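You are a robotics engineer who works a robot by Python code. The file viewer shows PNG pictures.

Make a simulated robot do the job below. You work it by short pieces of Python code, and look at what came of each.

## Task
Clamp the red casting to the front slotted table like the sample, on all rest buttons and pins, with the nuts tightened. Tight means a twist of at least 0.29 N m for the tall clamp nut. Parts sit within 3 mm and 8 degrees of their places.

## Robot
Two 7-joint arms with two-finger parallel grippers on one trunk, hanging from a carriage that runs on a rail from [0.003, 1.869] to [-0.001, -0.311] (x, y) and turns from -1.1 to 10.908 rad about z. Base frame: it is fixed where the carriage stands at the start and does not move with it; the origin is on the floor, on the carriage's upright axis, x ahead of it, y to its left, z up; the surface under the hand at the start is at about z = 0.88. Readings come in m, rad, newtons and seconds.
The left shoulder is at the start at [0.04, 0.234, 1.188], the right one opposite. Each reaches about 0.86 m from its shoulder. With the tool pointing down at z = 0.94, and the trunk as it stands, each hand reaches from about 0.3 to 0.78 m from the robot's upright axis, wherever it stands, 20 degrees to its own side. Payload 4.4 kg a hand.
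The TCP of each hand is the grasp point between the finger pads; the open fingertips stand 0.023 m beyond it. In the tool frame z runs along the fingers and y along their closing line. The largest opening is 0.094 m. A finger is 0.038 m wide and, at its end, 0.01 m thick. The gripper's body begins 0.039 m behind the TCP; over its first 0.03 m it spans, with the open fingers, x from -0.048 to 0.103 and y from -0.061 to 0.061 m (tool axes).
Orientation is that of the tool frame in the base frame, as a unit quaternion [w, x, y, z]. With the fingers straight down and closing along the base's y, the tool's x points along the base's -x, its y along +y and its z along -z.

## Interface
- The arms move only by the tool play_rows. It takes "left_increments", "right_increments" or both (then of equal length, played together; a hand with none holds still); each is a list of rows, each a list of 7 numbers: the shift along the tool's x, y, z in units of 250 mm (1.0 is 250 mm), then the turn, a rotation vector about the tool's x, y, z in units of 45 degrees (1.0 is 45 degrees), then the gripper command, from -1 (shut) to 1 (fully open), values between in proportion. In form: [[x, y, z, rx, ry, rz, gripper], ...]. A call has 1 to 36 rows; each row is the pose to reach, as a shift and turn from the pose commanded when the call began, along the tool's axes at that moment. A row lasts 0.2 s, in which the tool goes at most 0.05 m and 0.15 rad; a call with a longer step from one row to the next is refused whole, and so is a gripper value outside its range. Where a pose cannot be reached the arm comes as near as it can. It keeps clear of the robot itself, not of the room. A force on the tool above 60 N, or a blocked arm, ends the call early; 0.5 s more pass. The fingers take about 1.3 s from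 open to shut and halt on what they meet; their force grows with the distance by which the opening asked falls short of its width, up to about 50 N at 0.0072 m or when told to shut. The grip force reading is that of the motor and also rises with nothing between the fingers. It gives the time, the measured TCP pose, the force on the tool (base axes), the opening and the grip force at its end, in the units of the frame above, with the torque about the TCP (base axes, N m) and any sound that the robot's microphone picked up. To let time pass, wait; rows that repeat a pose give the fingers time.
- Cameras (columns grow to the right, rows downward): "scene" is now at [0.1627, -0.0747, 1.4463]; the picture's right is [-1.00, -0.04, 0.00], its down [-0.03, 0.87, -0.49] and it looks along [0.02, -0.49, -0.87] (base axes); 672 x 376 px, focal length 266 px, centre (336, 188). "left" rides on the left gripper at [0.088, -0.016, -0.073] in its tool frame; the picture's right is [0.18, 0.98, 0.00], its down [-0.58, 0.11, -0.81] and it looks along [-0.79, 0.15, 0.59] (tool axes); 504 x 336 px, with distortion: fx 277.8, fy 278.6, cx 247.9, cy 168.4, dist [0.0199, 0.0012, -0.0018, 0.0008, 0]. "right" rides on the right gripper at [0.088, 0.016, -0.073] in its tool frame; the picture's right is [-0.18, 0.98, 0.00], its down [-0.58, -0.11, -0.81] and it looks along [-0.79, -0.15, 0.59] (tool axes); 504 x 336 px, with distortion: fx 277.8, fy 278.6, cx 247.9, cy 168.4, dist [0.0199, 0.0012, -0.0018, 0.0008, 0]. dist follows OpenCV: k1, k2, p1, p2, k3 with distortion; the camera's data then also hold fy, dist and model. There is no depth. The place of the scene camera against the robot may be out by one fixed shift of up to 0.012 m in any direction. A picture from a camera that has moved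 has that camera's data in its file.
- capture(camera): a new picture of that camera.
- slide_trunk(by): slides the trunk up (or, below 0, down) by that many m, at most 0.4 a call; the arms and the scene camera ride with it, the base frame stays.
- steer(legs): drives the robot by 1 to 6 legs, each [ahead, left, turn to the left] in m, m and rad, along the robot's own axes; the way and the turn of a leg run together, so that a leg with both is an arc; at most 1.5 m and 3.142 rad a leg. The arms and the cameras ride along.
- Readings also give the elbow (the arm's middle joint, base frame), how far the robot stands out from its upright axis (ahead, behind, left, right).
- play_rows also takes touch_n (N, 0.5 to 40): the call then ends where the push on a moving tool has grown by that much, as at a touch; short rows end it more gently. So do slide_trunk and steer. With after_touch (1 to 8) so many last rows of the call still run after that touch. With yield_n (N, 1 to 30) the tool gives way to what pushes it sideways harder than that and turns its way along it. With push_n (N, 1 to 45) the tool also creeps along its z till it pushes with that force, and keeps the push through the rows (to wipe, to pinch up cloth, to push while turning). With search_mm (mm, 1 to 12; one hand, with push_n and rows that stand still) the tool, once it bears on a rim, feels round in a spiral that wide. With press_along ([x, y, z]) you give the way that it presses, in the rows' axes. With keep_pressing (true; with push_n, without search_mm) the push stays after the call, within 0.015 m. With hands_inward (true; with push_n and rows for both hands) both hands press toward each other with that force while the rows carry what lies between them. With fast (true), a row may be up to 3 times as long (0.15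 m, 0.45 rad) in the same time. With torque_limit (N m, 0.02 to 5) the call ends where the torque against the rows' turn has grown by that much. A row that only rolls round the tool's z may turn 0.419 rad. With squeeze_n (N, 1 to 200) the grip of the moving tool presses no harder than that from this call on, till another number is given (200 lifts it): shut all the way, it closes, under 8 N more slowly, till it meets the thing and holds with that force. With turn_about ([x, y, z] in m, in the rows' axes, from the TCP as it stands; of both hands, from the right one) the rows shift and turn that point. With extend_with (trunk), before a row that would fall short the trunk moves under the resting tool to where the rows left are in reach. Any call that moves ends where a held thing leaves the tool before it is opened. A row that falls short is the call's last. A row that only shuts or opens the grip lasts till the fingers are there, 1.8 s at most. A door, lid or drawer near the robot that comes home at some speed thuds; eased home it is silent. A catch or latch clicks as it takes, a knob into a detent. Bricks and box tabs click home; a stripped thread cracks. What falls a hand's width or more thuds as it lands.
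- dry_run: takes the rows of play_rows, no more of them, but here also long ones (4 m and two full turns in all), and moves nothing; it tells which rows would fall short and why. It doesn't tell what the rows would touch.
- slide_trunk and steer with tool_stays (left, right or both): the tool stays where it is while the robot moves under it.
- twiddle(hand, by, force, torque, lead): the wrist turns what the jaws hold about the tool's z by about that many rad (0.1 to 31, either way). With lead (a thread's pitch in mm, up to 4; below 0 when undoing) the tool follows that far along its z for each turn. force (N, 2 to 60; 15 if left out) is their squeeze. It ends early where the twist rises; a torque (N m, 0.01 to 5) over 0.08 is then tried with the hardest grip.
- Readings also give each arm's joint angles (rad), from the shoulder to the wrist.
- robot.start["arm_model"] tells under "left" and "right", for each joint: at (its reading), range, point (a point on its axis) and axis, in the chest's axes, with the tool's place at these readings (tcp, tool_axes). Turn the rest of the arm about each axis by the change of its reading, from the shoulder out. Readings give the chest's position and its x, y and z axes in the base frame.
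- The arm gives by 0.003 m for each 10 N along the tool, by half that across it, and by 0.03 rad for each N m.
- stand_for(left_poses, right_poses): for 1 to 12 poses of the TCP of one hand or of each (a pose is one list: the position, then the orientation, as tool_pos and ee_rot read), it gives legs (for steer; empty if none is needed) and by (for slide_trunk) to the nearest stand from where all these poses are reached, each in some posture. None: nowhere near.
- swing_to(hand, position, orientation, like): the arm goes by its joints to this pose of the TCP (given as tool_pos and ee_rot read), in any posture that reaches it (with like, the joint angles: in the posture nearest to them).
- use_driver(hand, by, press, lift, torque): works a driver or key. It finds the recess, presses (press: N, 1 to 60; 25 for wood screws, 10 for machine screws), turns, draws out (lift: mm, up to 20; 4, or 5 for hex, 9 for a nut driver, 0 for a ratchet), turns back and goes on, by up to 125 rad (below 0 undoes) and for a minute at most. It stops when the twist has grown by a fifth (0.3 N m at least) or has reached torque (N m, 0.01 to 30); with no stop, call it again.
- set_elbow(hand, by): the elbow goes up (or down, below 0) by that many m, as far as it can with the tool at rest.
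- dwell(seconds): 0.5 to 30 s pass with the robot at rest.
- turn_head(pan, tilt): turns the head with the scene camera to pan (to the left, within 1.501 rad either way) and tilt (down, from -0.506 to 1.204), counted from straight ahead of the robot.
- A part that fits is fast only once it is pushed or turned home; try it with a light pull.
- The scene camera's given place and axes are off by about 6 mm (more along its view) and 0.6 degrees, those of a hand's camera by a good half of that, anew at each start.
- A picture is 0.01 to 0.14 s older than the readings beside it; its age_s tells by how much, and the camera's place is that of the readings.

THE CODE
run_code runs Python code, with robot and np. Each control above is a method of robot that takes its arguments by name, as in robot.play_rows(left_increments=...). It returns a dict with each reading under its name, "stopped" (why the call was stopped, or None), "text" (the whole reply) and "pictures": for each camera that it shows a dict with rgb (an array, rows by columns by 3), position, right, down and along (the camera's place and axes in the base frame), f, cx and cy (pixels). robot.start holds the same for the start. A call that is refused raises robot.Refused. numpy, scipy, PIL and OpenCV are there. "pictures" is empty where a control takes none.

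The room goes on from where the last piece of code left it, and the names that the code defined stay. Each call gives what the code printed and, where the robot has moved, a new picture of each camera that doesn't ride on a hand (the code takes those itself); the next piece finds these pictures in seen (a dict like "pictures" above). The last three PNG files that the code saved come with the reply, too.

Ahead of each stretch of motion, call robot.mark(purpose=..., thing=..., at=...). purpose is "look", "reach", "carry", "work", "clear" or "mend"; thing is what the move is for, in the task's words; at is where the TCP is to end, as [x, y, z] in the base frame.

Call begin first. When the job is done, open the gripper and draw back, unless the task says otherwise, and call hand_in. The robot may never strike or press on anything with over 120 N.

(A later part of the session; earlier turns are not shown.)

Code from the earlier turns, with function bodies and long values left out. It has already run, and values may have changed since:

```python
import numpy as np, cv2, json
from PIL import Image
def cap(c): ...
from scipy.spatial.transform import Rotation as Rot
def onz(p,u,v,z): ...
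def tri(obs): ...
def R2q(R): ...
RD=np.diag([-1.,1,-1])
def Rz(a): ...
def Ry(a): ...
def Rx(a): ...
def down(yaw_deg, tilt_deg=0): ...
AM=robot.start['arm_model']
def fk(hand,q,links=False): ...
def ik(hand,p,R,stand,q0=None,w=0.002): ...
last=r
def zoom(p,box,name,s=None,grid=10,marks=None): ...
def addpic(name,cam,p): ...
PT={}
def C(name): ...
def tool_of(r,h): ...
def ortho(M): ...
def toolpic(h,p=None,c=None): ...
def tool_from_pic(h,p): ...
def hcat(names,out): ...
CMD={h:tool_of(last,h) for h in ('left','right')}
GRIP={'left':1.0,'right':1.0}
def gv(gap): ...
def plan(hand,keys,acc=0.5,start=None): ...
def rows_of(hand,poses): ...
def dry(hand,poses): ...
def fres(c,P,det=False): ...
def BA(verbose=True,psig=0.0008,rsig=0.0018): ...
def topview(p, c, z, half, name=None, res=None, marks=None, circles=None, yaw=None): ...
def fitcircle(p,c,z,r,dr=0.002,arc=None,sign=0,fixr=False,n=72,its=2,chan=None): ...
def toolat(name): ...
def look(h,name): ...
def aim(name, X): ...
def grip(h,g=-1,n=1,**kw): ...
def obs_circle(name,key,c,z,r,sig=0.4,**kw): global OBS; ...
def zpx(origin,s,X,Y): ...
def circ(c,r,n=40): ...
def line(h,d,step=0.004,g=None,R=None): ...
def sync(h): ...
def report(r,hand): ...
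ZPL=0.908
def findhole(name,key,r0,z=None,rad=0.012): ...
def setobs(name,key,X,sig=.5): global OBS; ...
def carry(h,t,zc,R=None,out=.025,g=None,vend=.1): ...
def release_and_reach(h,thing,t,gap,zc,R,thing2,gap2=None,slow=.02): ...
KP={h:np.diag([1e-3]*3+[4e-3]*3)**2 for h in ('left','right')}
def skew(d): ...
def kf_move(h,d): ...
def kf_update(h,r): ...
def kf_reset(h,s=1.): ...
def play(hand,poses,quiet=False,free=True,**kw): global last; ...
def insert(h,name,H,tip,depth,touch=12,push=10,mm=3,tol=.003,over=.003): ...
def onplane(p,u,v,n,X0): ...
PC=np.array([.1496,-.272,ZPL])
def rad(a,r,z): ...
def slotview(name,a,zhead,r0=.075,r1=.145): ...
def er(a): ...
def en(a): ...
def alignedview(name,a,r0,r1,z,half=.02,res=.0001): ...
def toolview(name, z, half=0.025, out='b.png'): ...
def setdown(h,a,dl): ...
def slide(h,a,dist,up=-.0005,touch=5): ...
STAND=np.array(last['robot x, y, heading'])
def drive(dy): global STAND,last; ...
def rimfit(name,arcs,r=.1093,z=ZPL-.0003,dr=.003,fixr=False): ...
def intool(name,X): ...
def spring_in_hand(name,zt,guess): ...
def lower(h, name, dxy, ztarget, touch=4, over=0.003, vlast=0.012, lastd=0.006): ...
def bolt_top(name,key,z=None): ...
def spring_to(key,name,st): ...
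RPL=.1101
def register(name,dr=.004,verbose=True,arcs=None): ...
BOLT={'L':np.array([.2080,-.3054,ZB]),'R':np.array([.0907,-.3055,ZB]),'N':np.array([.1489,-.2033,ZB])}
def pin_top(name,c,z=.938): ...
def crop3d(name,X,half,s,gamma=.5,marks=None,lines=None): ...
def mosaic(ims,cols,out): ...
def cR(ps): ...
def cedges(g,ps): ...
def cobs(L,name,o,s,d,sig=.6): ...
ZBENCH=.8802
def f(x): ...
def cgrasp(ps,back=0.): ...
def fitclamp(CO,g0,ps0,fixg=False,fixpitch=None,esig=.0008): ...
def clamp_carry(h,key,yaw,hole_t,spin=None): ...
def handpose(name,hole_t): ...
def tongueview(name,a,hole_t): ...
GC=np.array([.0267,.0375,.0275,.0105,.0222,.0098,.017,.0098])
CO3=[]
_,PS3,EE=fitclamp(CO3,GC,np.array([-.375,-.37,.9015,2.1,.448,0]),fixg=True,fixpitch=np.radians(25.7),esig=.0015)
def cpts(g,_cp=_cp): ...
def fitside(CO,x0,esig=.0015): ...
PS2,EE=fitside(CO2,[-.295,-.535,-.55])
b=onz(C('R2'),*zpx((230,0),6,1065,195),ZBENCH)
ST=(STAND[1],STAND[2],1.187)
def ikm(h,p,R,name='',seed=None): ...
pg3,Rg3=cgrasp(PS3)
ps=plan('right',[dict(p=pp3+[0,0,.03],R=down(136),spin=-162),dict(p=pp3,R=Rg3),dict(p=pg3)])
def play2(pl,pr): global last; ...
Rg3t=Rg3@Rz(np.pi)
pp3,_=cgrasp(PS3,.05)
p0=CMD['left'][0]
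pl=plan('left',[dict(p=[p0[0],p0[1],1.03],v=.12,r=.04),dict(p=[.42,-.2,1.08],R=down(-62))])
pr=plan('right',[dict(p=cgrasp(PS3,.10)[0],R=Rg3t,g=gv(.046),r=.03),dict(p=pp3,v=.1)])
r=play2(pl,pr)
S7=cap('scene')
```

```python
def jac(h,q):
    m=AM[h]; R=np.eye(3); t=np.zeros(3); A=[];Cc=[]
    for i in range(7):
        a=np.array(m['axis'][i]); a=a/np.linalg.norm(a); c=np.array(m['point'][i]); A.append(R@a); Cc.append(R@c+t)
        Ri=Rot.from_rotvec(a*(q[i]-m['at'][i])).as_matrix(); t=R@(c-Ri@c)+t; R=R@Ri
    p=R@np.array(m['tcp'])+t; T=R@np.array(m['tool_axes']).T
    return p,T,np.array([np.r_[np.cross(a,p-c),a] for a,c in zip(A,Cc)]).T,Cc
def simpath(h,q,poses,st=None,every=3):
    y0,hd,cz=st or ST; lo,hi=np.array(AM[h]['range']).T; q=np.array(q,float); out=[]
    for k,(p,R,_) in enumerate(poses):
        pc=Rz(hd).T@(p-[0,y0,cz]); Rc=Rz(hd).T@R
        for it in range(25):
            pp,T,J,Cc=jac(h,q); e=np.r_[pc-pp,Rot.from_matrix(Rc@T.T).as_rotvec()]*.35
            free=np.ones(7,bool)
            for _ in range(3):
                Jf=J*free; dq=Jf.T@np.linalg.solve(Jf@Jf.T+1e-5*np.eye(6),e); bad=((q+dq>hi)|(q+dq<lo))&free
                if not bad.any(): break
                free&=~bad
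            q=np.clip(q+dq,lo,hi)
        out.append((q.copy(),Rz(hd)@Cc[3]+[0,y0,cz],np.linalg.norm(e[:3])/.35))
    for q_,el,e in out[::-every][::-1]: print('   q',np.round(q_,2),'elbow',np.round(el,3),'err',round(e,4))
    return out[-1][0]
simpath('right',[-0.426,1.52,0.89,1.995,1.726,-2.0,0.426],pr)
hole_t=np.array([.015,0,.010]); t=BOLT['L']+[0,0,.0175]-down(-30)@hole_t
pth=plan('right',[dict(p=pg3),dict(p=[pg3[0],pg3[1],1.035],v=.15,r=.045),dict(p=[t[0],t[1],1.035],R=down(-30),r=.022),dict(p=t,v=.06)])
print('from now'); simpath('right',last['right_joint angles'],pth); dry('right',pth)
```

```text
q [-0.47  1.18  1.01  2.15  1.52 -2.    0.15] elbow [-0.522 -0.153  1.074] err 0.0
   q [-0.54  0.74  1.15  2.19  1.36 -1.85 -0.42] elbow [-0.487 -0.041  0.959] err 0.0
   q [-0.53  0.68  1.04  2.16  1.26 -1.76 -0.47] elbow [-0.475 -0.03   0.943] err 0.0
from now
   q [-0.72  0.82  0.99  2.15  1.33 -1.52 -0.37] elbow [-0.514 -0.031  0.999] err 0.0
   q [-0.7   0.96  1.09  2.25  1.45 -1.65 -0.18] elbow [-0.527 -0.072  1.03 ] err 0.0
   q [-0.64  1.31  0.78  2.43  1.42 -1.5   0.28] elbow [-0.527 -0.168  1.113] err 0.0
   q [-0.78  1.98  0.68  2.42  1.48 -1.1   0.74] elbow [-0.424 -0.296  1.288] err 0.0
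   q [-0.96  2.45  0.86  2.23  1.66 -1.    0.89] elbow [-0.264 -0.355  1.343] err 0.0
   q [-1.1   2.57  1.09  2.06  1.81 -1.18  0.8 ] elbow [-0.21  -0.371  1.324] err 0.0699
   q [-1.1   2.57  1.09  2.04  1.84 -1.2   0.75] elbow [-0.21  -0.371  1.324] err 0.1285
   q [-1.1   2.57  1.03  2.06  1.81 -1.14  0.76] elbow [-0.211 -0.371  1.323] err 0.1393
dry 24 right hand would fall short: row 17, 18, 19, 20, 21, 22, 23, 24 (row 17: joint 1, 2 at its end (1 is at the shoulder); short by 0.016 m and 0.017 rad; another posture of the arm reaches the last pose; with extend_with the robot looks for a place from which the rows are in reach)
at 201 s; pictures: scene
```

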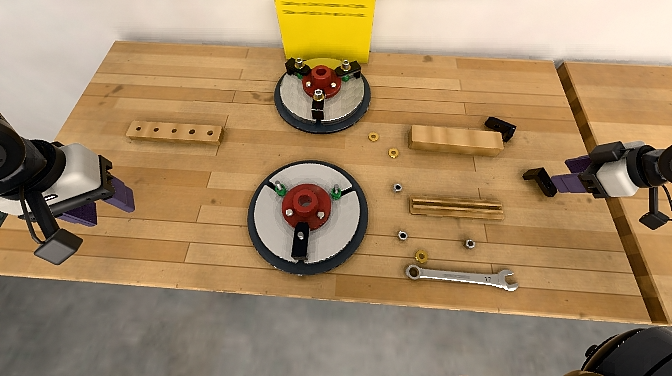

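```python
def jointpath(h,qa,qb,n=9):
    y0,hd,cz=ST
    for u in np.linspace(0,1,n):
        p,T,J,Cc=jac(h,np.array(qa)*(1-u)+np.array(qb)*u); W=lambda x:Rz(hd)@x+[0,y0,cz]
        print('  ',round(u,2),'tcp',np.round(W(p),3),'z axis',np.round(Rz(hd)@T[:,2],2),'elbow',np.round(W(Cc[3]),3))
for lift in ([pg3[0],pg3[1],1.06],[-.33,-.38,1.06],[-.28,-.39,1.06]):
    qa=simpath('right',last['right_joint angles'],plan('right',[dict(p=pg3),dict(p=[pg3[0],pg3[1],1.04],r=.04),dict(p=lift,R=down(-40,-12))]),every=100)
    for tgt in ([t[0],t[1],1.06],[-.1,-.38,1.06]):
        qb,e,_,el=ik('right',tgt,down(-30),ST,q0=np.array([1.6,.6,-1.6,1.9,1.3,-1.6,.8])); print('to',tgt,np.round(qb,2),e)
        jointpath('right',qa,qb,7)
```

```text
q [-1.05  1.31  1.25  2.1   1.53 -2.01 -0.11] elbow [-0.541 -0.146  1.145] err 0.0
to [np.float64(0.22099038105676658), np.float64(-0.3129), 1.06] [ 1.58  0.32 -1.49  1.73  1.6  -1.65  0.84] 5.6966232222070915e-06
   0.0 tcp [-0.368 -0.374  1.06 ] z axis [-0.16  0.13 -0.98] elbow [-0.541 -0.146  1.145]
   0.17 tcp [-0.347 -0.37   0.988] z axis [ 0.1   0.21 -0.97] elbow [-0.527 -0.132  1.065]
   0.33 tcp [-0.25  -0.383  0.93 ] z axis [ 0.34  0.29 -0.89] elbow [-0.472 -0.164  0.985]
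   0.5 tcp [-0.1   -0.395  0.924] z axis [ 0.44  0.39 -0.81] elbow [-0.383 -0.234  0.945]
   0.67 tcp [ 0.054 -0.377  0.968] z axis [ 0.38  0.45 -0.81] elbow [-0.275 -0.315  0.969]
   0.83 tcp [ 0.166 -0.334  1.023] z axis [ 0.2   0.34 -0.92] elbow [-0.174 -0.375  1.059]
   1.0 tcp [ 0.221 -0.313  1.06 ] z axis [ 0. -0. -1.] elbow [-0.097 -0.386  1.194]
to [-0.1, -0.38, 1.06] [ 1.64  1.23 -1.53  2.22  1.65 -1.64  0.43] 1.0827950202935049e-05
   0.0 tcp [-0.368 -0.374  1.06 ] z axis [-0.16  0.13 -0.98] elbow [-0.541 -0.146  1.145]
   0.17 tcp [-0.317 -0.379  1.029] z axis [-0.03  0.14 -0.99] elbow [-0.526 -0.168  1.109]
   0.33 tcp [-0.254 -0.385  1.015] z axis [ 0.06  0.14 -0.99] elbow [-0.503 -0.202  1.088]
   0.5 tcp [-0.191 -0.387  1.016] z axis [ 0.11  0.13 -0.99] elbow [-0.476 -0.243  1.086]
   0.67 tcp [-0.14  -0.385  1.027] z axis [ 0.11  0.11 -0.99] elbow [-0.449 -0.28   1.106]
   0.83 tcp [-0.108 -0.381  1.043] z axis [ 0.07  0.06 -1.  ] elbow [-0.429 -0.307  1.146]
   1.0 tcp [-0.1  -0.38  1.06] z axis [-0. -0. -1.] elbow [-0.42  -0.318  1.198]
   q [-0.83  1.38  1.03  2.12  1.56 -2.01  0.01] elbow [-0.529 -0.176  1.146] err 0.0
to [np.float64(0.22099038105676658), np.float64(-0.3129), 1.06] [ 1.58  0.32 -1.49  1.73  1.6  -1.65  0.84] 5.6966232222070915e-06
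   0.0 tcp [-0.33 -0.38  1.06] z axis [-0.16  0.13 -0.98] elbow [-0.529 -0.176  1.146]
   0.17 tcp [-0.31  -0.38   0.997] z axis [ 0.09  0.22 -0.97] elbow [-0.516 -0.165  1.07 ]
   0.33 tcp [-0.22  -0.391  0.947] z axis [ 0.3   0.3  -0.91] elbow [-0.464 -0.195  0.998]
   0.5 tcp [-0.084 -0.397  0.942] z axis [ 0.39  0.39 -0.84] elbow [-0.378 -0.257  0.964]
   0.67 tcp [ 0.056 -0.378  0.979] z axis [ 0.33  0.42 -0.84] elbow [-0.275 -0.328  0.988]
   0.83 tcp [ 0.163 -0.337  1.026] z axis [ 0.18  0.31 -0.93] elbow [-0.175 -0.379  1.071]
   1.0 tcp [ 0.221 -0.313  1.06 ] z axis [ 0. -0. -1.] elbow [-0.097 -0.386  1.194]
to [-0.1, -0.38, 1.06] [ 1.64  1.23 -1.53  2.22  1.65 -1.64  0.43] 1.0827950202935049e-05
   0.0 tcp [-0.33 -0.38  1.06] z axis [-0.16  0.13 -0.98] elbow [-0.529 -0.176  1.146]
   0.17 tcp [-0.291 -0.382  1.038] z axis [-0.06  0.14 -0.99] elbow [-0.517 -0.192  1.12 ]
   0.33 tcp [-0.241 -0.385  1.025] z axis [ 0.03  0.13 -0.99] elbow [-0.498 -0.218  1.103]
   0.5 tcp [-0.188 -0.386  1.024] z axis [ 0.07  0.13 -0.99] elbow [-0.475 -0.25   1.102]
   0.67 tcp [-0.143 -0.384  1.032] z axis [ 0.08  0.1  -0.99] elbow [-0.451 -0.281  1.118]
   0.83 tcp [-0.112 -0.38   1.045] z axis [ 0.05  0.06 -1.  ] elbow [-0.432 -0.306  1.152]
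   1.0 tcp [-0.1  -0.38  1.06] z axis [-0. -0. -1.] elbow [-0.42  -0.318  1.198]
   q [-0.81  1.53  0.92  2.13  1.64 -1.89  0.15] elbow [-0.512 -0.214  1.181] err 0.0
to [np.float64(0.22099038105676658), np.float64(-0.3129), 1.06] [ 1.58  0.32 -1.49  1.73  1.6  -1.65  0.84] 5.6966232222070915e-06
   0.0 tcp [-0.28 -0.39  1.06] z axis [-0.16  0.13 -0.98] elbow [-0.512 -0.214  1.181]
   0.17 tcp [-0.286 -0.388  1.008] z axis [ 0.06  0.21 -0.98] elbow [-0.517 -0.188  1.108]
   0.33 tcp [-0.219 -0.394  0.956] z axis [ 0.28  0.29 -0.92] elbow [-0.476 -0.205  1.029]
   0.5 tcp [-0.094 -0.398  0.943] z axis [ 0.38  0.38 -0.84] elbow [-0.395 -0.26   0.983]
   0.67 tcp [ 0.045 -0.381  0.974] z axis [ 0.33  0.42 -0.84] elbow [-0.291 -0.329  0.996]
   0.83 tcp [ 0.156 -0.341  1.022] z axis [ 0.18  0.32 -0.93] elbow [-0.184 -0.379  1.073]
   1.0 tcp [ 0.221 -0.313  1.06 ] z axis [ 0. -0. -1.] elbow [-0.097 -0.386  1.194]
to [-0.1, -0.38, 1.06] [ 1.64  1.23 -1.53  2.22  1.65 -1.64  0.43] 1.0827950202935049e-05
   0.0 tcp [-0.28 -0.39  1.06] z axis [-0.16  0.13 -0.98] elbow [-0.512 -0.214  1.181]
   0.17 tcp [-0.268 -0.386  1.045] z axis [-0.08  0.14 -0.99] elbow [-0.512 -0.211  1.16 ]
   0.33 tcp [-0.238 -0.384  1.031] z axis [ 0.    0.14 -0.99] elbow [-0.503 -0.222  1.138]
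   0.5 tcp [-0.197 -0.383  1.026] z axis [ 0.06  0.14 -0.99] elbow [-0.485 -0.244  1.125]
   0.67 tcp [-0.154 -0.381  1.03 ] z axis [ 0.08  0.12 -0.99] elbow [-0.462 -0.273  1.13 ]
   0.83 tcp [-0.119 -0.379  1.042] z axis [ 0.06  0.07 -1.  ] elbow [-0.438 -0.301  1.154]
   1.0 tcp [-0.1  -0.38  1.06] z axis [-0. -0. -1.] elbow [-0.42  -0.318  1.198]
at 201 s; pictures: none, as the robot has not moved
```

```python
cobs(CO3,'R3',(137,0),6,dict(hole=(673,240),tbp=(606,625),tbm=(881,587),tcp=(443,40)),.5)
_,PS3,EE=fitclamp(CO3,GC,PS3,fixg=True,fixpitch=np.radians(25.7),esig=.0012); print(EE['R3'])
ps_=PS3.copy(); ps_[:3]+=EE['R3']
pg3,Rg3=cgrasp(ps_); Rg3t=Rg3@Rz(np.pi)
r=play('right',plan('right',[dict(p=aim('R3',cgrasp(ps_,.025)[0]),R=Rg3t,v=.08,r=.01),dict(p=aim('R3',pg3),v=.05)])); print(r['right_elbow'])
R4=look('right','R4'); print(toolat('R4')[0],pg3)
Image.fromarray(crop3d('R4',PS3[:3]+[0,0,.005],130,5,lines=cedges(GC,ps_))).save('a.png')
```

```text
geo [26.7 37.5 27.5 10.5 22.2  9.8 17.   9.8] pose [-0.3745 -0.3671  0.9014] [136.0649  25.6944   0.    ] cost 14.9 105
[-0.      0.0005  0.0016]
right t 202.9 stop: None | pos [-0.3696 -0.3733  0.9187] meas-cmd mm [-0.3 -3.   0.4] rot mrad [-0.5  2.7 -1.2] | F [-0.1, 0.7, -0.2] T [-0.04, 0.0, -0.01] gap 0.0463 grip 0.0 j7 -0.422
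[-0.5035, -0.0196, 0.9835]
[-0.3671 -0.3733  0.9176] [-0.3679 -0.3729  0.9185]
at 203 s; pictures: scene, a.png
```

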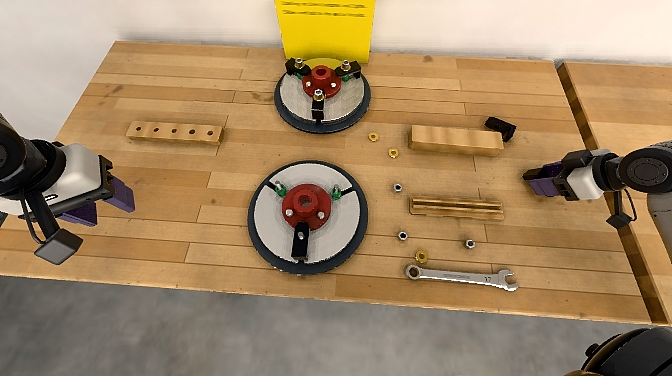

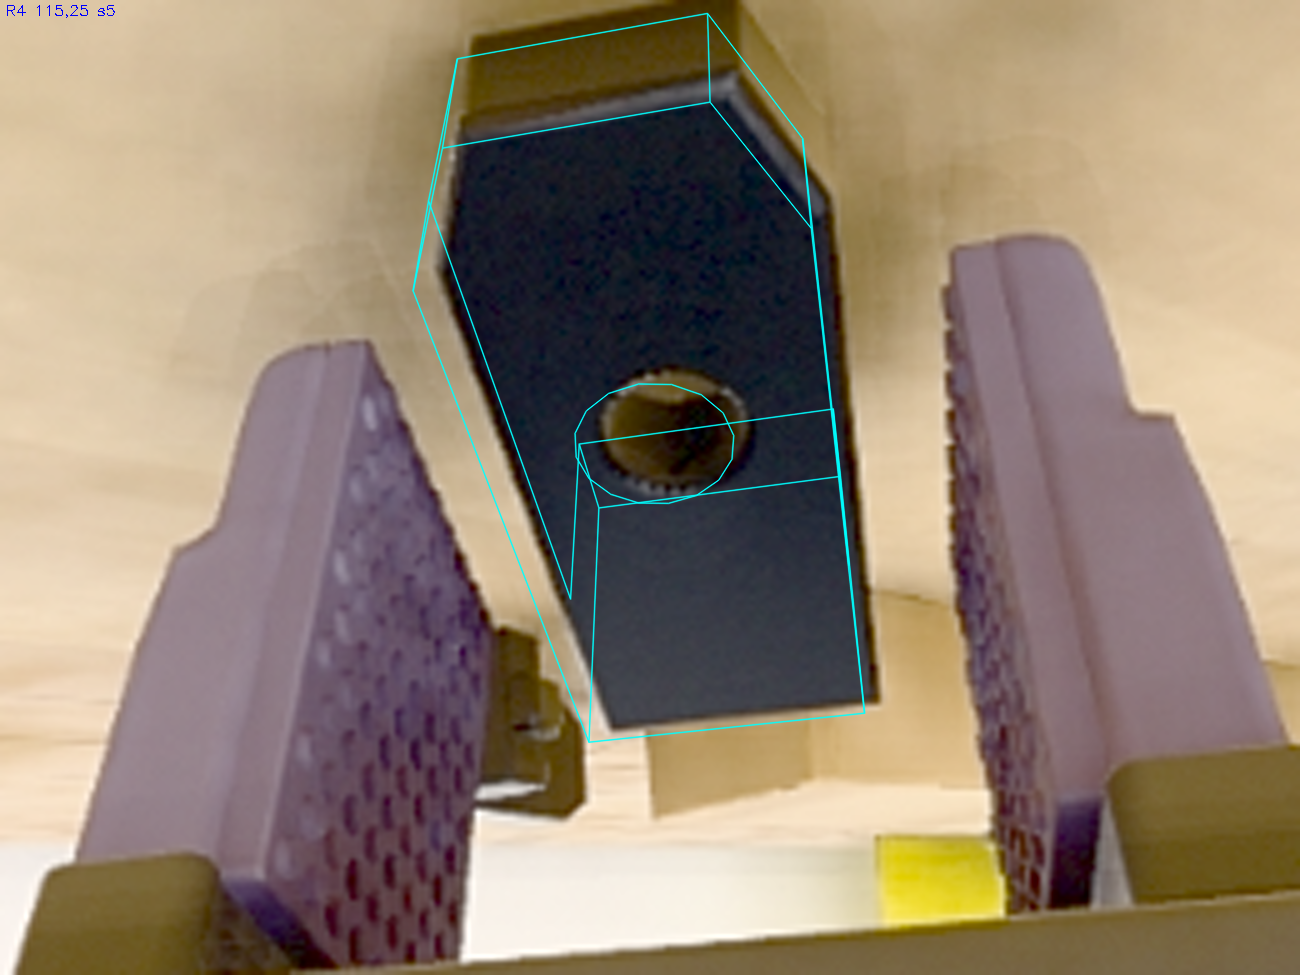

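```python
r=grip('right',free=False); assert 0.023<r['right_finger_gap']<0.03
R5=look('right','R5')
robot.mark(purpose='carry',thing='clamp',at=[float(t[0]),float(t[1]),.952])
p0=CMD['right'][0]
ps=plan('right',[dict(p=[p0[0],p0[1],1.03],v=.15,r=.05),dict(p=[-.32,-.385,1.065],R=down(-38,-6))])
d=dry('right',ps); assert 'every row' in d['text']
r=play('right',ps); qa=np.array(r['right_joint angles']); print(qa,r['right_elbow'])
tg=np.array([-.13,-.385,1.065])
qb,e,_,el=ik('right',tg,down(-32),ST,q0=np.array([1.45,1.25,-1.35,2.2,1.6,-1.65,.4])); print(qb,e,el); jointpath('right',qa,qb,7)
```

```text
right t 204.0 stop: None | pos [-0.3694 -0.3732  0.9184] meas-cmd mm [ 0.1 -1.9  0. ] rot mrad [1.9 1.9 1.9] | F [1.3, 0.0, 0.4] T [-0.01, 0.03, 0.02] gap 0.0279 grip 50.2 j7 -0.422
  + right_mean force [0.24, 0.02, -0.2]
dry 10 every row is in reach
right t 206.5 stop: None | pos [-0.3198 -0.3854  1.0649] meas-cmd mm [ 0.2 -0.4 -0.1] rot mrad [ 6.  -1.1  2.3] | F [-0.6, -0.4, -1.7] T [-0.01, -0.01, 0.0] gap 0.0279 grip 50.3 j7 -0.023
[-0.777  1.358  1.028  2.138  1.571 -1.96  -0.023] [-0.5252, -0.1732, 1.135]
[ 1.4766  1.3039 -1.334   2.2176  1.6394 -1.7023  0.3858] 1.2346681430813331e-06 [-0.4423 -0.299   1.1822]
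   0.0 tcp [-0.322 -0.383  1.068] z axis [-0.08  0.07 -0.99] elbow [-0.53  -0.171  1.138]
   0.17 tcp [-0.284 -0.386  1.05 ] z axis [-0.    0.08 -1.  ] elbow [-0.517 -0.191  1.118]
   0.33 tcp [-0.241 -0.389  1.042] z axis [ 0.05  0.08 -1.  ] elbow [-0.5   -0.217  1.108]
   0.5 tcp [-0.199 -0.39   1.041] z axis [ 0.07  0.08 -0.99] elbow [-0.482 -0.244  1.11 ]
   0.67 tcp [-0.165 -0.388  1.047] z axis [ 0.07  0.07 -1.  ] elbow [-0.464 -0.269  1.124]
   0.83 tcp [-0.141 -0.386  1.055] z axis [ 0.04  0.04 -1.  ] elbow [-0.45  -0.289  1.149]
   1.0 tcp [-0.13  -0.385  1.065] z axis [ 0. -0. -1.] elbow [-0.442 -0.299  1.182]
at 206 s; pictures: scene
```

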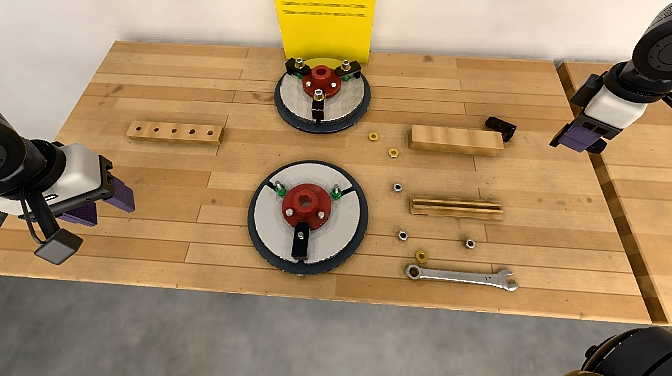

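```python
r=robot.swing_to(hand='right',position=[float(x) for x in tg],orientation=R2q(down(-32)),like=[float(x) for x in qb]); last=r
CMD['right']=(tg.copy(),down(-32)); KP['right']=np.diag([1e-3]*3+[3e-3]*3)**2
report(r,'right'); kf_update('right',r); print(r['right_joint angles'],r['right_elbow'])
R6=look('right','R6')
hole_t=np.array([.0158,0,.0108])
def handpose(name,hole_t,flip=False):
    tp,tR=toolat(name); e=Rot.from_matrix(tR@(Rz(np.pi) if flip else np.eye(3))@RD).as_euler('ZYX'); return np.r_[tp+tR@hole_t,e]
Image.fromarray(crop3d('R6',toolat('R6')[0]+toolat('R6')[1]@[.015,0,.014],110,6,lines=cedges(GC,handpose('R6',hole_t,True)))).save('a.png')
t=BOLT['L']+[0,0,.0175]-down(-30)@hole_t
pth=plan('right',[dict(p=[t[0],t[1],1.035],R=down(-30),r=.022),dict(p=t,v=.06)]); dry('right',pth); simpath('right',r['right_joint angles'],pth)
```

```text
right t 211.9 stop: None | pos [-0.1292 -0.3846  1.0657] meas-cmd mm [0.8 0.4 0.7] rot mrad [-3.  -3.3  3.6] | F [0.0, 0.2, -2.3] T [0.0, 0.01, 0.01] gap 0.0279 grip 49.7 j7 0.393
[1.435, 1.307, -1.276, 2.227, 1.642, -1.719, 0.393] [-0.4426, -0.3024, 1.1778]
dry 14 every row is in reach
   q [ 1.43  1.19 -1.29  2.22  1.62 -1.72  0.49] elbow [-0.41  -0.325  1.173] err 0.0
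   q [ 1.45  0.82 -1.34  2.12  1.57 -1.73  0.74] elbow [-0.286 -0.383  1.16 ] err 0.0
   q [ 1.46  0.47 -1.39  1.88  1.52 -1.72  0.84] elbow [-0.154 -0.394  1.154] err 0.0
   q [ 1.44  0.31 -1.43  1.73  1.46 -1.69  0.84] elbow [-0.096 -0.383  1.144] err 0.0
   q [ 1.4   0.31 -1.46  1.72  1.42 -1.65  0.83] elbow [-0.098 -0.381  1.127] err 0.0
at 212 s; pictures: scene, a.png
```

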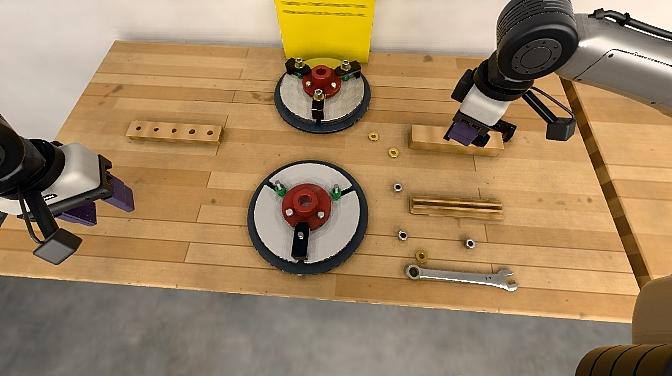

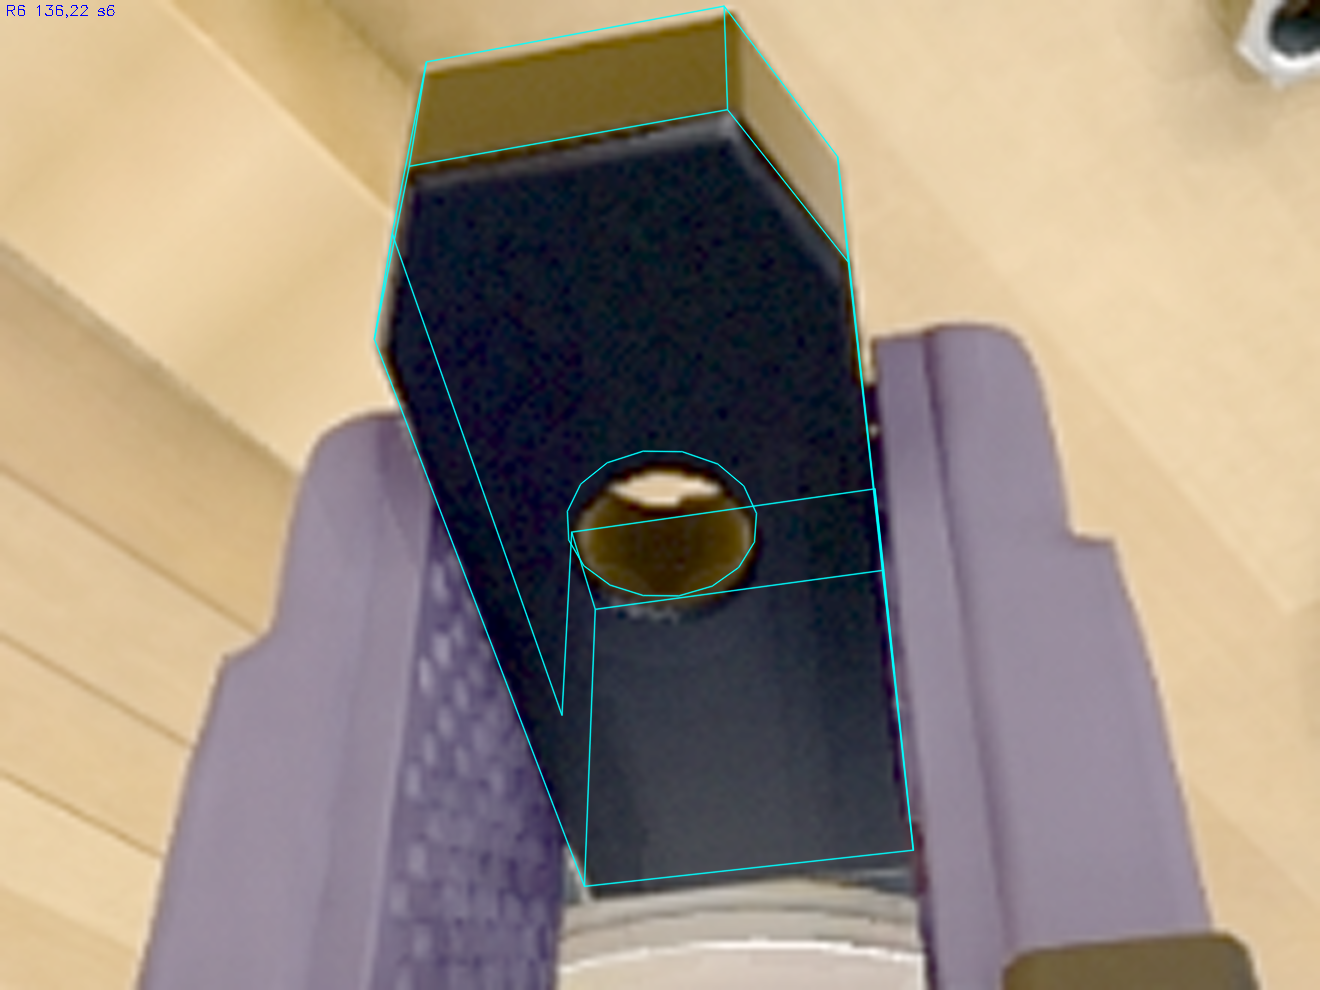

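```python
hole_t=np.array([.0144,.0003,.0108])
t=BOLT['L']+[0,0,.0175]-down(-30)@hole_t
r=play('right',plan('right',[dict(p=[t[0],t[1],1.035],R=down(-30),r=.022),dict(p=t,v=.06)])); print(r['right_elbow'])
R7=look('right','R7'); register('R7'); zoom(R7,(0,0,504,240),'a.png',s=3)
tp,tR=toolat('R7'); print('hole',tp+tR@hole_t,'bolt',BOLT['L'],'yaw',np.degrees(np.arctan2(-tR[1,0],-tR[0,0])))
topview(C('R7'),rad(-30,.07,0),ZPL,.09,'b.png',circles=[(PC[0],PC[1],RPL)])
```

```text
right t 215.1 stop: None | pos [ 0.2205 -0.3136  0.9856] meas-cmd mm [ 0.2 -0.7 -0.7] rot mrad [3.  3.3 1.6] | F [-0.5, 0.7, -3.0] T [-0.01, -0.03, 0.01] gap 0.0279 grip 50.2 j7 0.836
[-0.097, -0.3865, 1.1231]
R7 shift mm [-0.87  0.69  0.49] n 55 res mm 0.05 tool [ 0.2208 -0.3137  0.9855]
hole [ 0.2085 -0.3062  0.9747] bolt [ 0.208  -0.3054  0.958 ] yaw -29.887162703412717
at 215 s; pictures: scene, a.png, b.png
```

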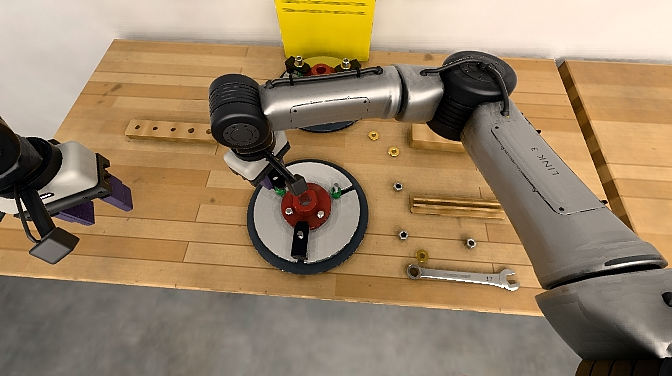

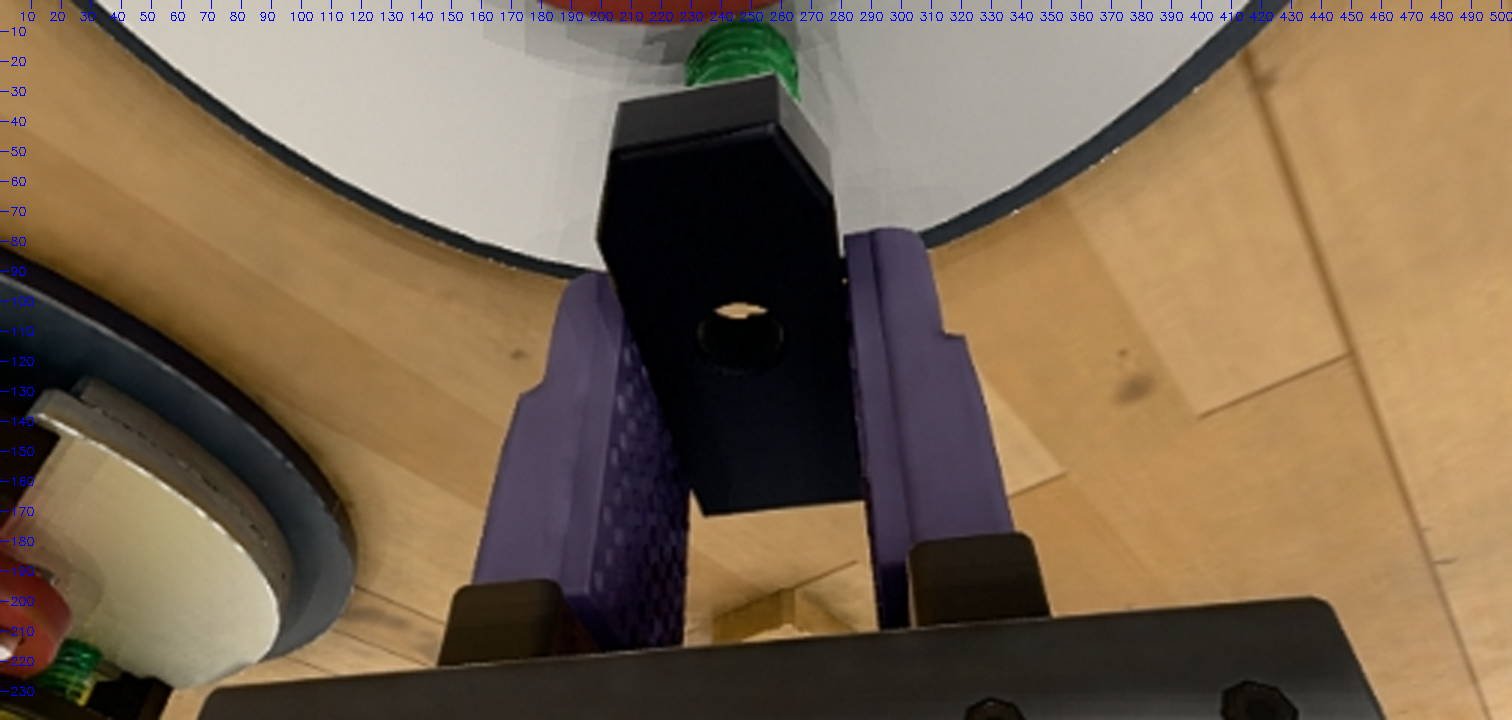

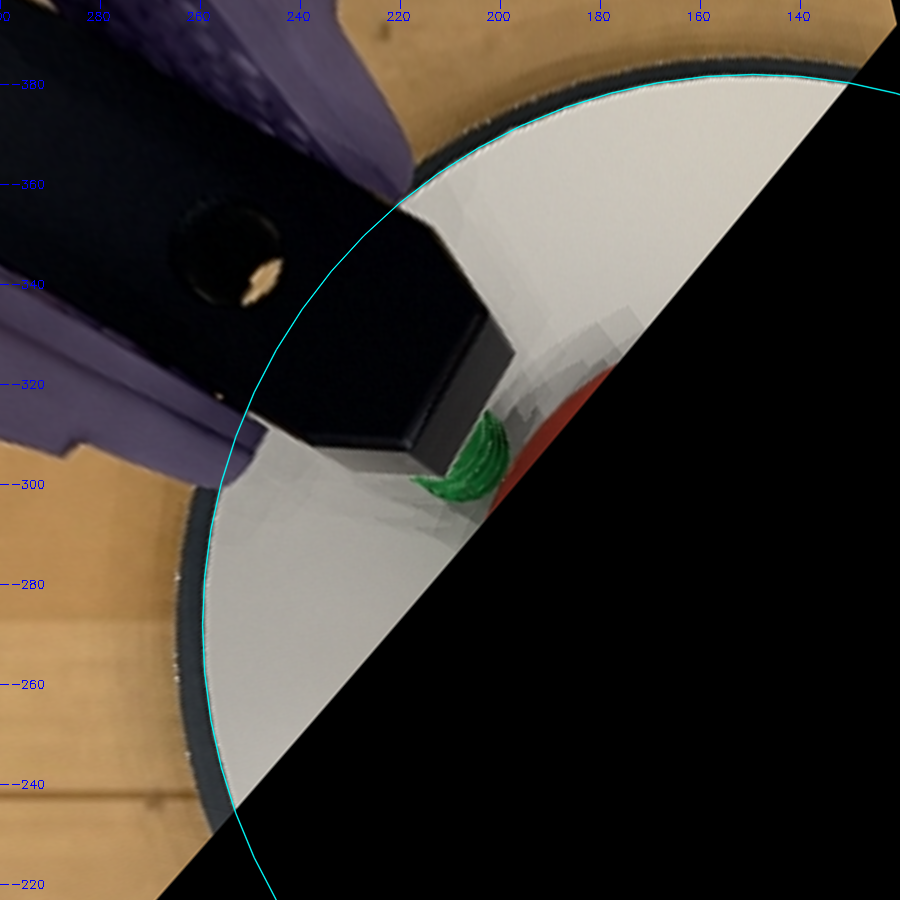

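```python
c=CMD['right'][0]+[-.0005,.0008,0]
r=play('right',plan('right',[dict(p=c-[0,0,.003],v=.012,r=0),dict(p=c-[0,0,.013],v=.014,r=0),dict(p=c-[0,0,.028],v=.025,r=0),dict(p=c-[0,0,.038],v=.01)]),touch_n=9,free=False)
R8=look('right','R8'); register('R8'); zoom(R8,(0,0,504,240),'a.png',s=3)
```

```text
right t 218.6 stop: stopped in row 14 (right hand): the force on the tool changed by as much as was asked; the commanded pose now lies on the row's line, as far along as the tool got | pos [ 0.2191 -0.3133  0.9526] meas-cmd mm [-0.7 -1.   0. ] rot mrad [ 2.3  2.1 -0.1] | F [-0.2, 0.0, -1.5] T [0.02, 0.0, -0.01] gap 0.0279 grip 50.6 j7 0.829
R8 shift mm [-0.53 -0.9   0.93] n 57 res mm 0.05 tool [ 0.2194 -0.3129  0.953 ]
at 219 s; pictures: scene, a.png
```

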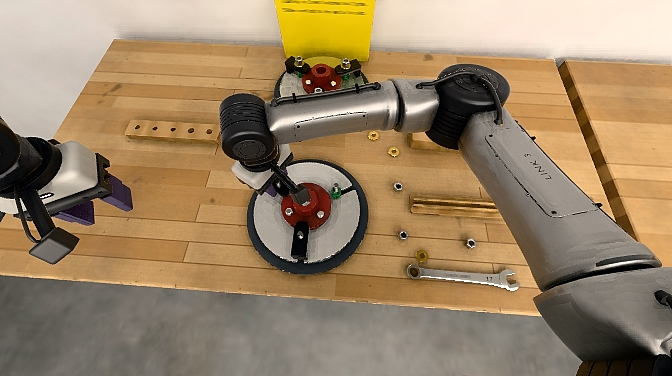

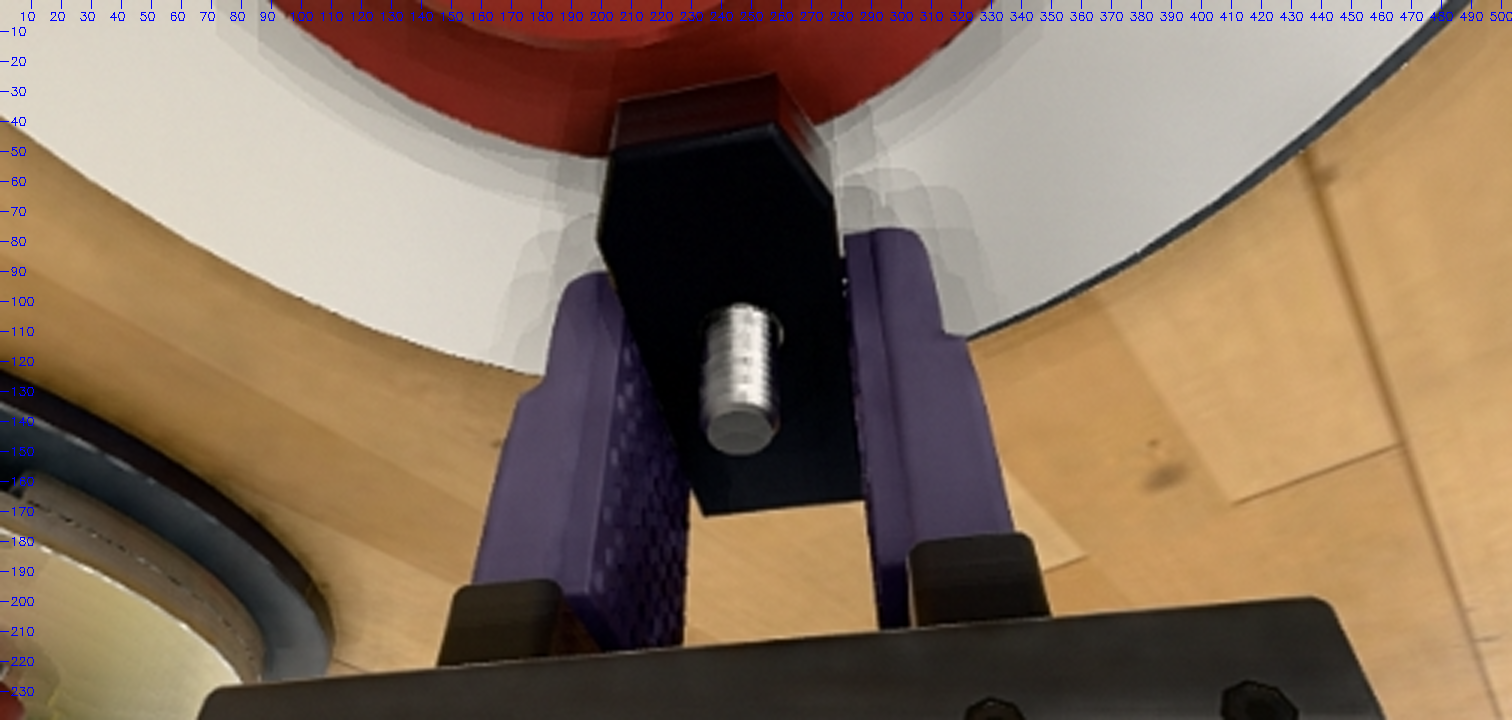

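```python
phi=np.radians(22)
zt=-np.array([0,np.cos(phi),np.sin(phi)]); xt=np.array([0,-np.sin(phi),np.cos(phi)]); RT=np.stack([xt,np.cross(zt,xt),zt],1)
PT_=np.array([-.0054,-.012+.038*np.sin(phi),-.0095])+.019*xt-.023*zt
def sgrasp(ps,back=0.): R=cR(ps); return ps[:3]+R@(PT_-zt*back),R@RT
th=np.radians(9.5); XE=-.287; ZBL=.914
def restpose(yaw=0.):
    R=Rz(yaw)@Ry(-th); return np.r_[np.array([XE,-.472,ZBL])-R@np.array([.013,0,-.0105]),yaw,-th,0]
PSR=restpose(); print(PSR,'tongue z',(cR(PSR)@[-.036,0,-.0367]+PSR[:3])[2])
ps2,Rs2=sgrasp(PS2); psr,Rsr=sgrasp(PSR); print(ps2,psr)
p0=CMD['right'][0]
A=plan('right',[dict(p=[p0[0],p0[1],1.03],v=.12,r=.04),dict(p=sgrasp(PS2,.10)[0],R=Rs2,g=gv(.082),r=.03),dict(p=sgrasp(PS2,.045)[0],v=.1)])
dry('right',A); q=simpath('right',last['right_joint angles'],A,every=5)
B=plan('right',[dict(p=ps2),dict(p=ps2+[0,0,.06],r=.02),dict(p=psr+[0,0,.04],R=Rsr,r=.02),dict(p=psr)],start=A[-1][:2]); print('B'); q=simpath('right',q,B,every=4)
pgr,Rgr=cgrasp(PSR)
Cc_=plan('right',[dict(p=sgrasp(PSR,.035)[0]+[0,0,.02],r=.02),dict(p=cgrasp(PSR,.06)[0],R=Rgr,r=.02),dict(p=pgr)],start=B[-1][:2]); print('C'); q=simpath('right',q,Cc_,every=4)
for ps_,nm in ((PS2,'pick'),(PSR,'rest')):
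    p_,R_=sgrasp(ps_); print(nm,[round((p_+R_@np.array([x,y,z]))[2],3) for x in (-.048,.103) for y in (-.061,.061) for z in (-.039,)],[round((p_+R_@np.array([x,y,.023]))[2],4) for x in (-.019,.019) for y in (-.042,.042)])
```

```text
[-0.3016 -0.472   0.9222  0.     -0.1658  0.    ] tongue z 0.8800719845525513
[-0.3107 -0.5471  0.9106] [-0.3096 -0.4556  0.9378]
dry 21 every row is in reach
   q [ 1.36  0.32 -1.48  1.72  1.38 -1.62  0.82] elbow [-0.1   -0.379  1.113] err 0.0
   q [ 1.42  0.6  -1.37  1.9   1.5  -1.65  0.47] elbow [-0.202 -0.394  1.143] err 0.0
   q [ 1.32  1.11 -1.28  1.89  1.67 -1.55 -0.62] elbow [-0.387 -0.338  1.147] err 0.0
   q [ 1.27  1.28 -1.25  1.39  1.8  -1.72 -1.84] elbow [-0.439 -0.301  1.157] err 0.0
   q [ 1.19  1.26 -1.28  1.16  1.79 -1.71 -2.28] elbow [-0.434 -0.303  1.142] err 0.0
B
   q [ 1.17  1.26 -1.29  1.17  1.79 -1.69 -2.28] elbow [-0.435 -0.301  1.14 ] err 0.0
   q [ 1.17  1.45 -1.27  1.55  1.67 -1.47 -2.15] elbow [-0.482 -0.256  1.166] err 0.0
   q [ 1.1   1.68 -1.34  1.98  1.21 -1.01 -1.91] elbow [-0.524 -0.191  1.198] err 0.0
   q [ 1.1   1.81 -1.58  2.24  0.26 -0.8  -1.32] elbow [-0.542 -0.149  1.213] err 0.0
   q [ 1.12  1.75 -1.86  2.23 -0.4  -0.92 -0.9 ] elbow [-0.537 -0.162  1.195] err 0.0
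C
   q [ 1.12  1.85 -1.82  2.34 -0.36 -0.92 -0.96] elbow [-0.548 -0.131  1.212] err 0.0
   q [ 1.16  1.83 -1.62  2.34  0.38 -1.03 -1.04] elbow [-0.545 -0.141  1.211] err 0.0
   q [ 1.23  1.76 -1.48  2.18  1.02 -1.16 -1.05] elbow [-0.537 -0.162  1.203] err 0.0
   q [ 1.28  1.69 -1.44  1.94  1.51 -1.28 -0.99] elbow [-0.527 -0.185  1.195] err 0.0
   q [ 1.22  1.61 -1.52  1.8   1.66 -1.18 -0.94] elbow [-0.515 -0.209  1.183] err 0.0
pick [np.float64(0.965), np.float64(0.965), np.float64(0.908), np.float64(0.908)] [np.float64(0.8964), np.float64(0.8964), np.float64(0.8822), np.float64(0.8822)]
rest [np.float64(0.918), np.float64(0.898), np.float64(1.056), np.float64(1.036)] [np.float64(0.9189), np.float64(0.905), np.float64(0.9536), np.float64(0.9398)]
at 219 s; pictures: scene
```

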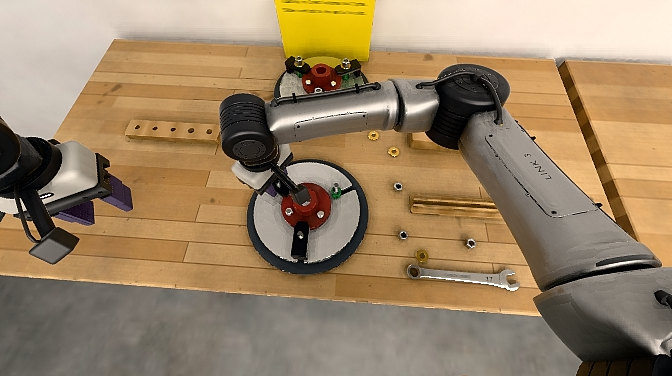

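```python
robot.mark(purpose='clear',thing='clamp',at=[float(p0[0]),float(p0[1]),1.03])
grip('right',gv(.042),quiet=True,free=False)
robot.mark(purpose='reach',thing='clamp',at=[float(x) for x in ps2])
A=plan('right',[dict(p=[p0[0],p0[1],1.03],v=.12,r=.04),dict(p=sgrasp(PS2,.10)[0],R=Rs2,g=gv(.082),r=.03),dict(p=sgrasp(PS2,.045)[0],v=.1)])
r=play('right',A); print(r['right_joint angles'],r['right_elbow'])
R9=look('right','R9'); print(toolat('R9')[0])
Image.fromarray(crop3d('R9',PS2[:3]+[0,.01,0],130,5,gamma=.6,lines=cedges(GC,PS2))).save('a.png')
S8=cap('scene'); addpic('S8','scene',S8); zoom(S8,(230,150,390,290),'b.png')
```

```text
right t 224.1 stop: None | pos [-0.3194 -0.5609  0.954 ] meas-cmd mm [-0.8  1.1  1.6] rot mrad [ 1.4 -2.2 -2.7] | F [0.0, -0.1, 0.5] T [0.01, 0.02, -0.01] gap 0.082 grip 0.0 j7 -2.267
[1.196, 1.283, -1.272, 1.183, 1.792, -1.724, -2.267] [-0.4358, -0.3037, 1.1387]
[-0.3196 -0.561   0.9537]
at 224 s; pictures: scene, a.png, b.png
```

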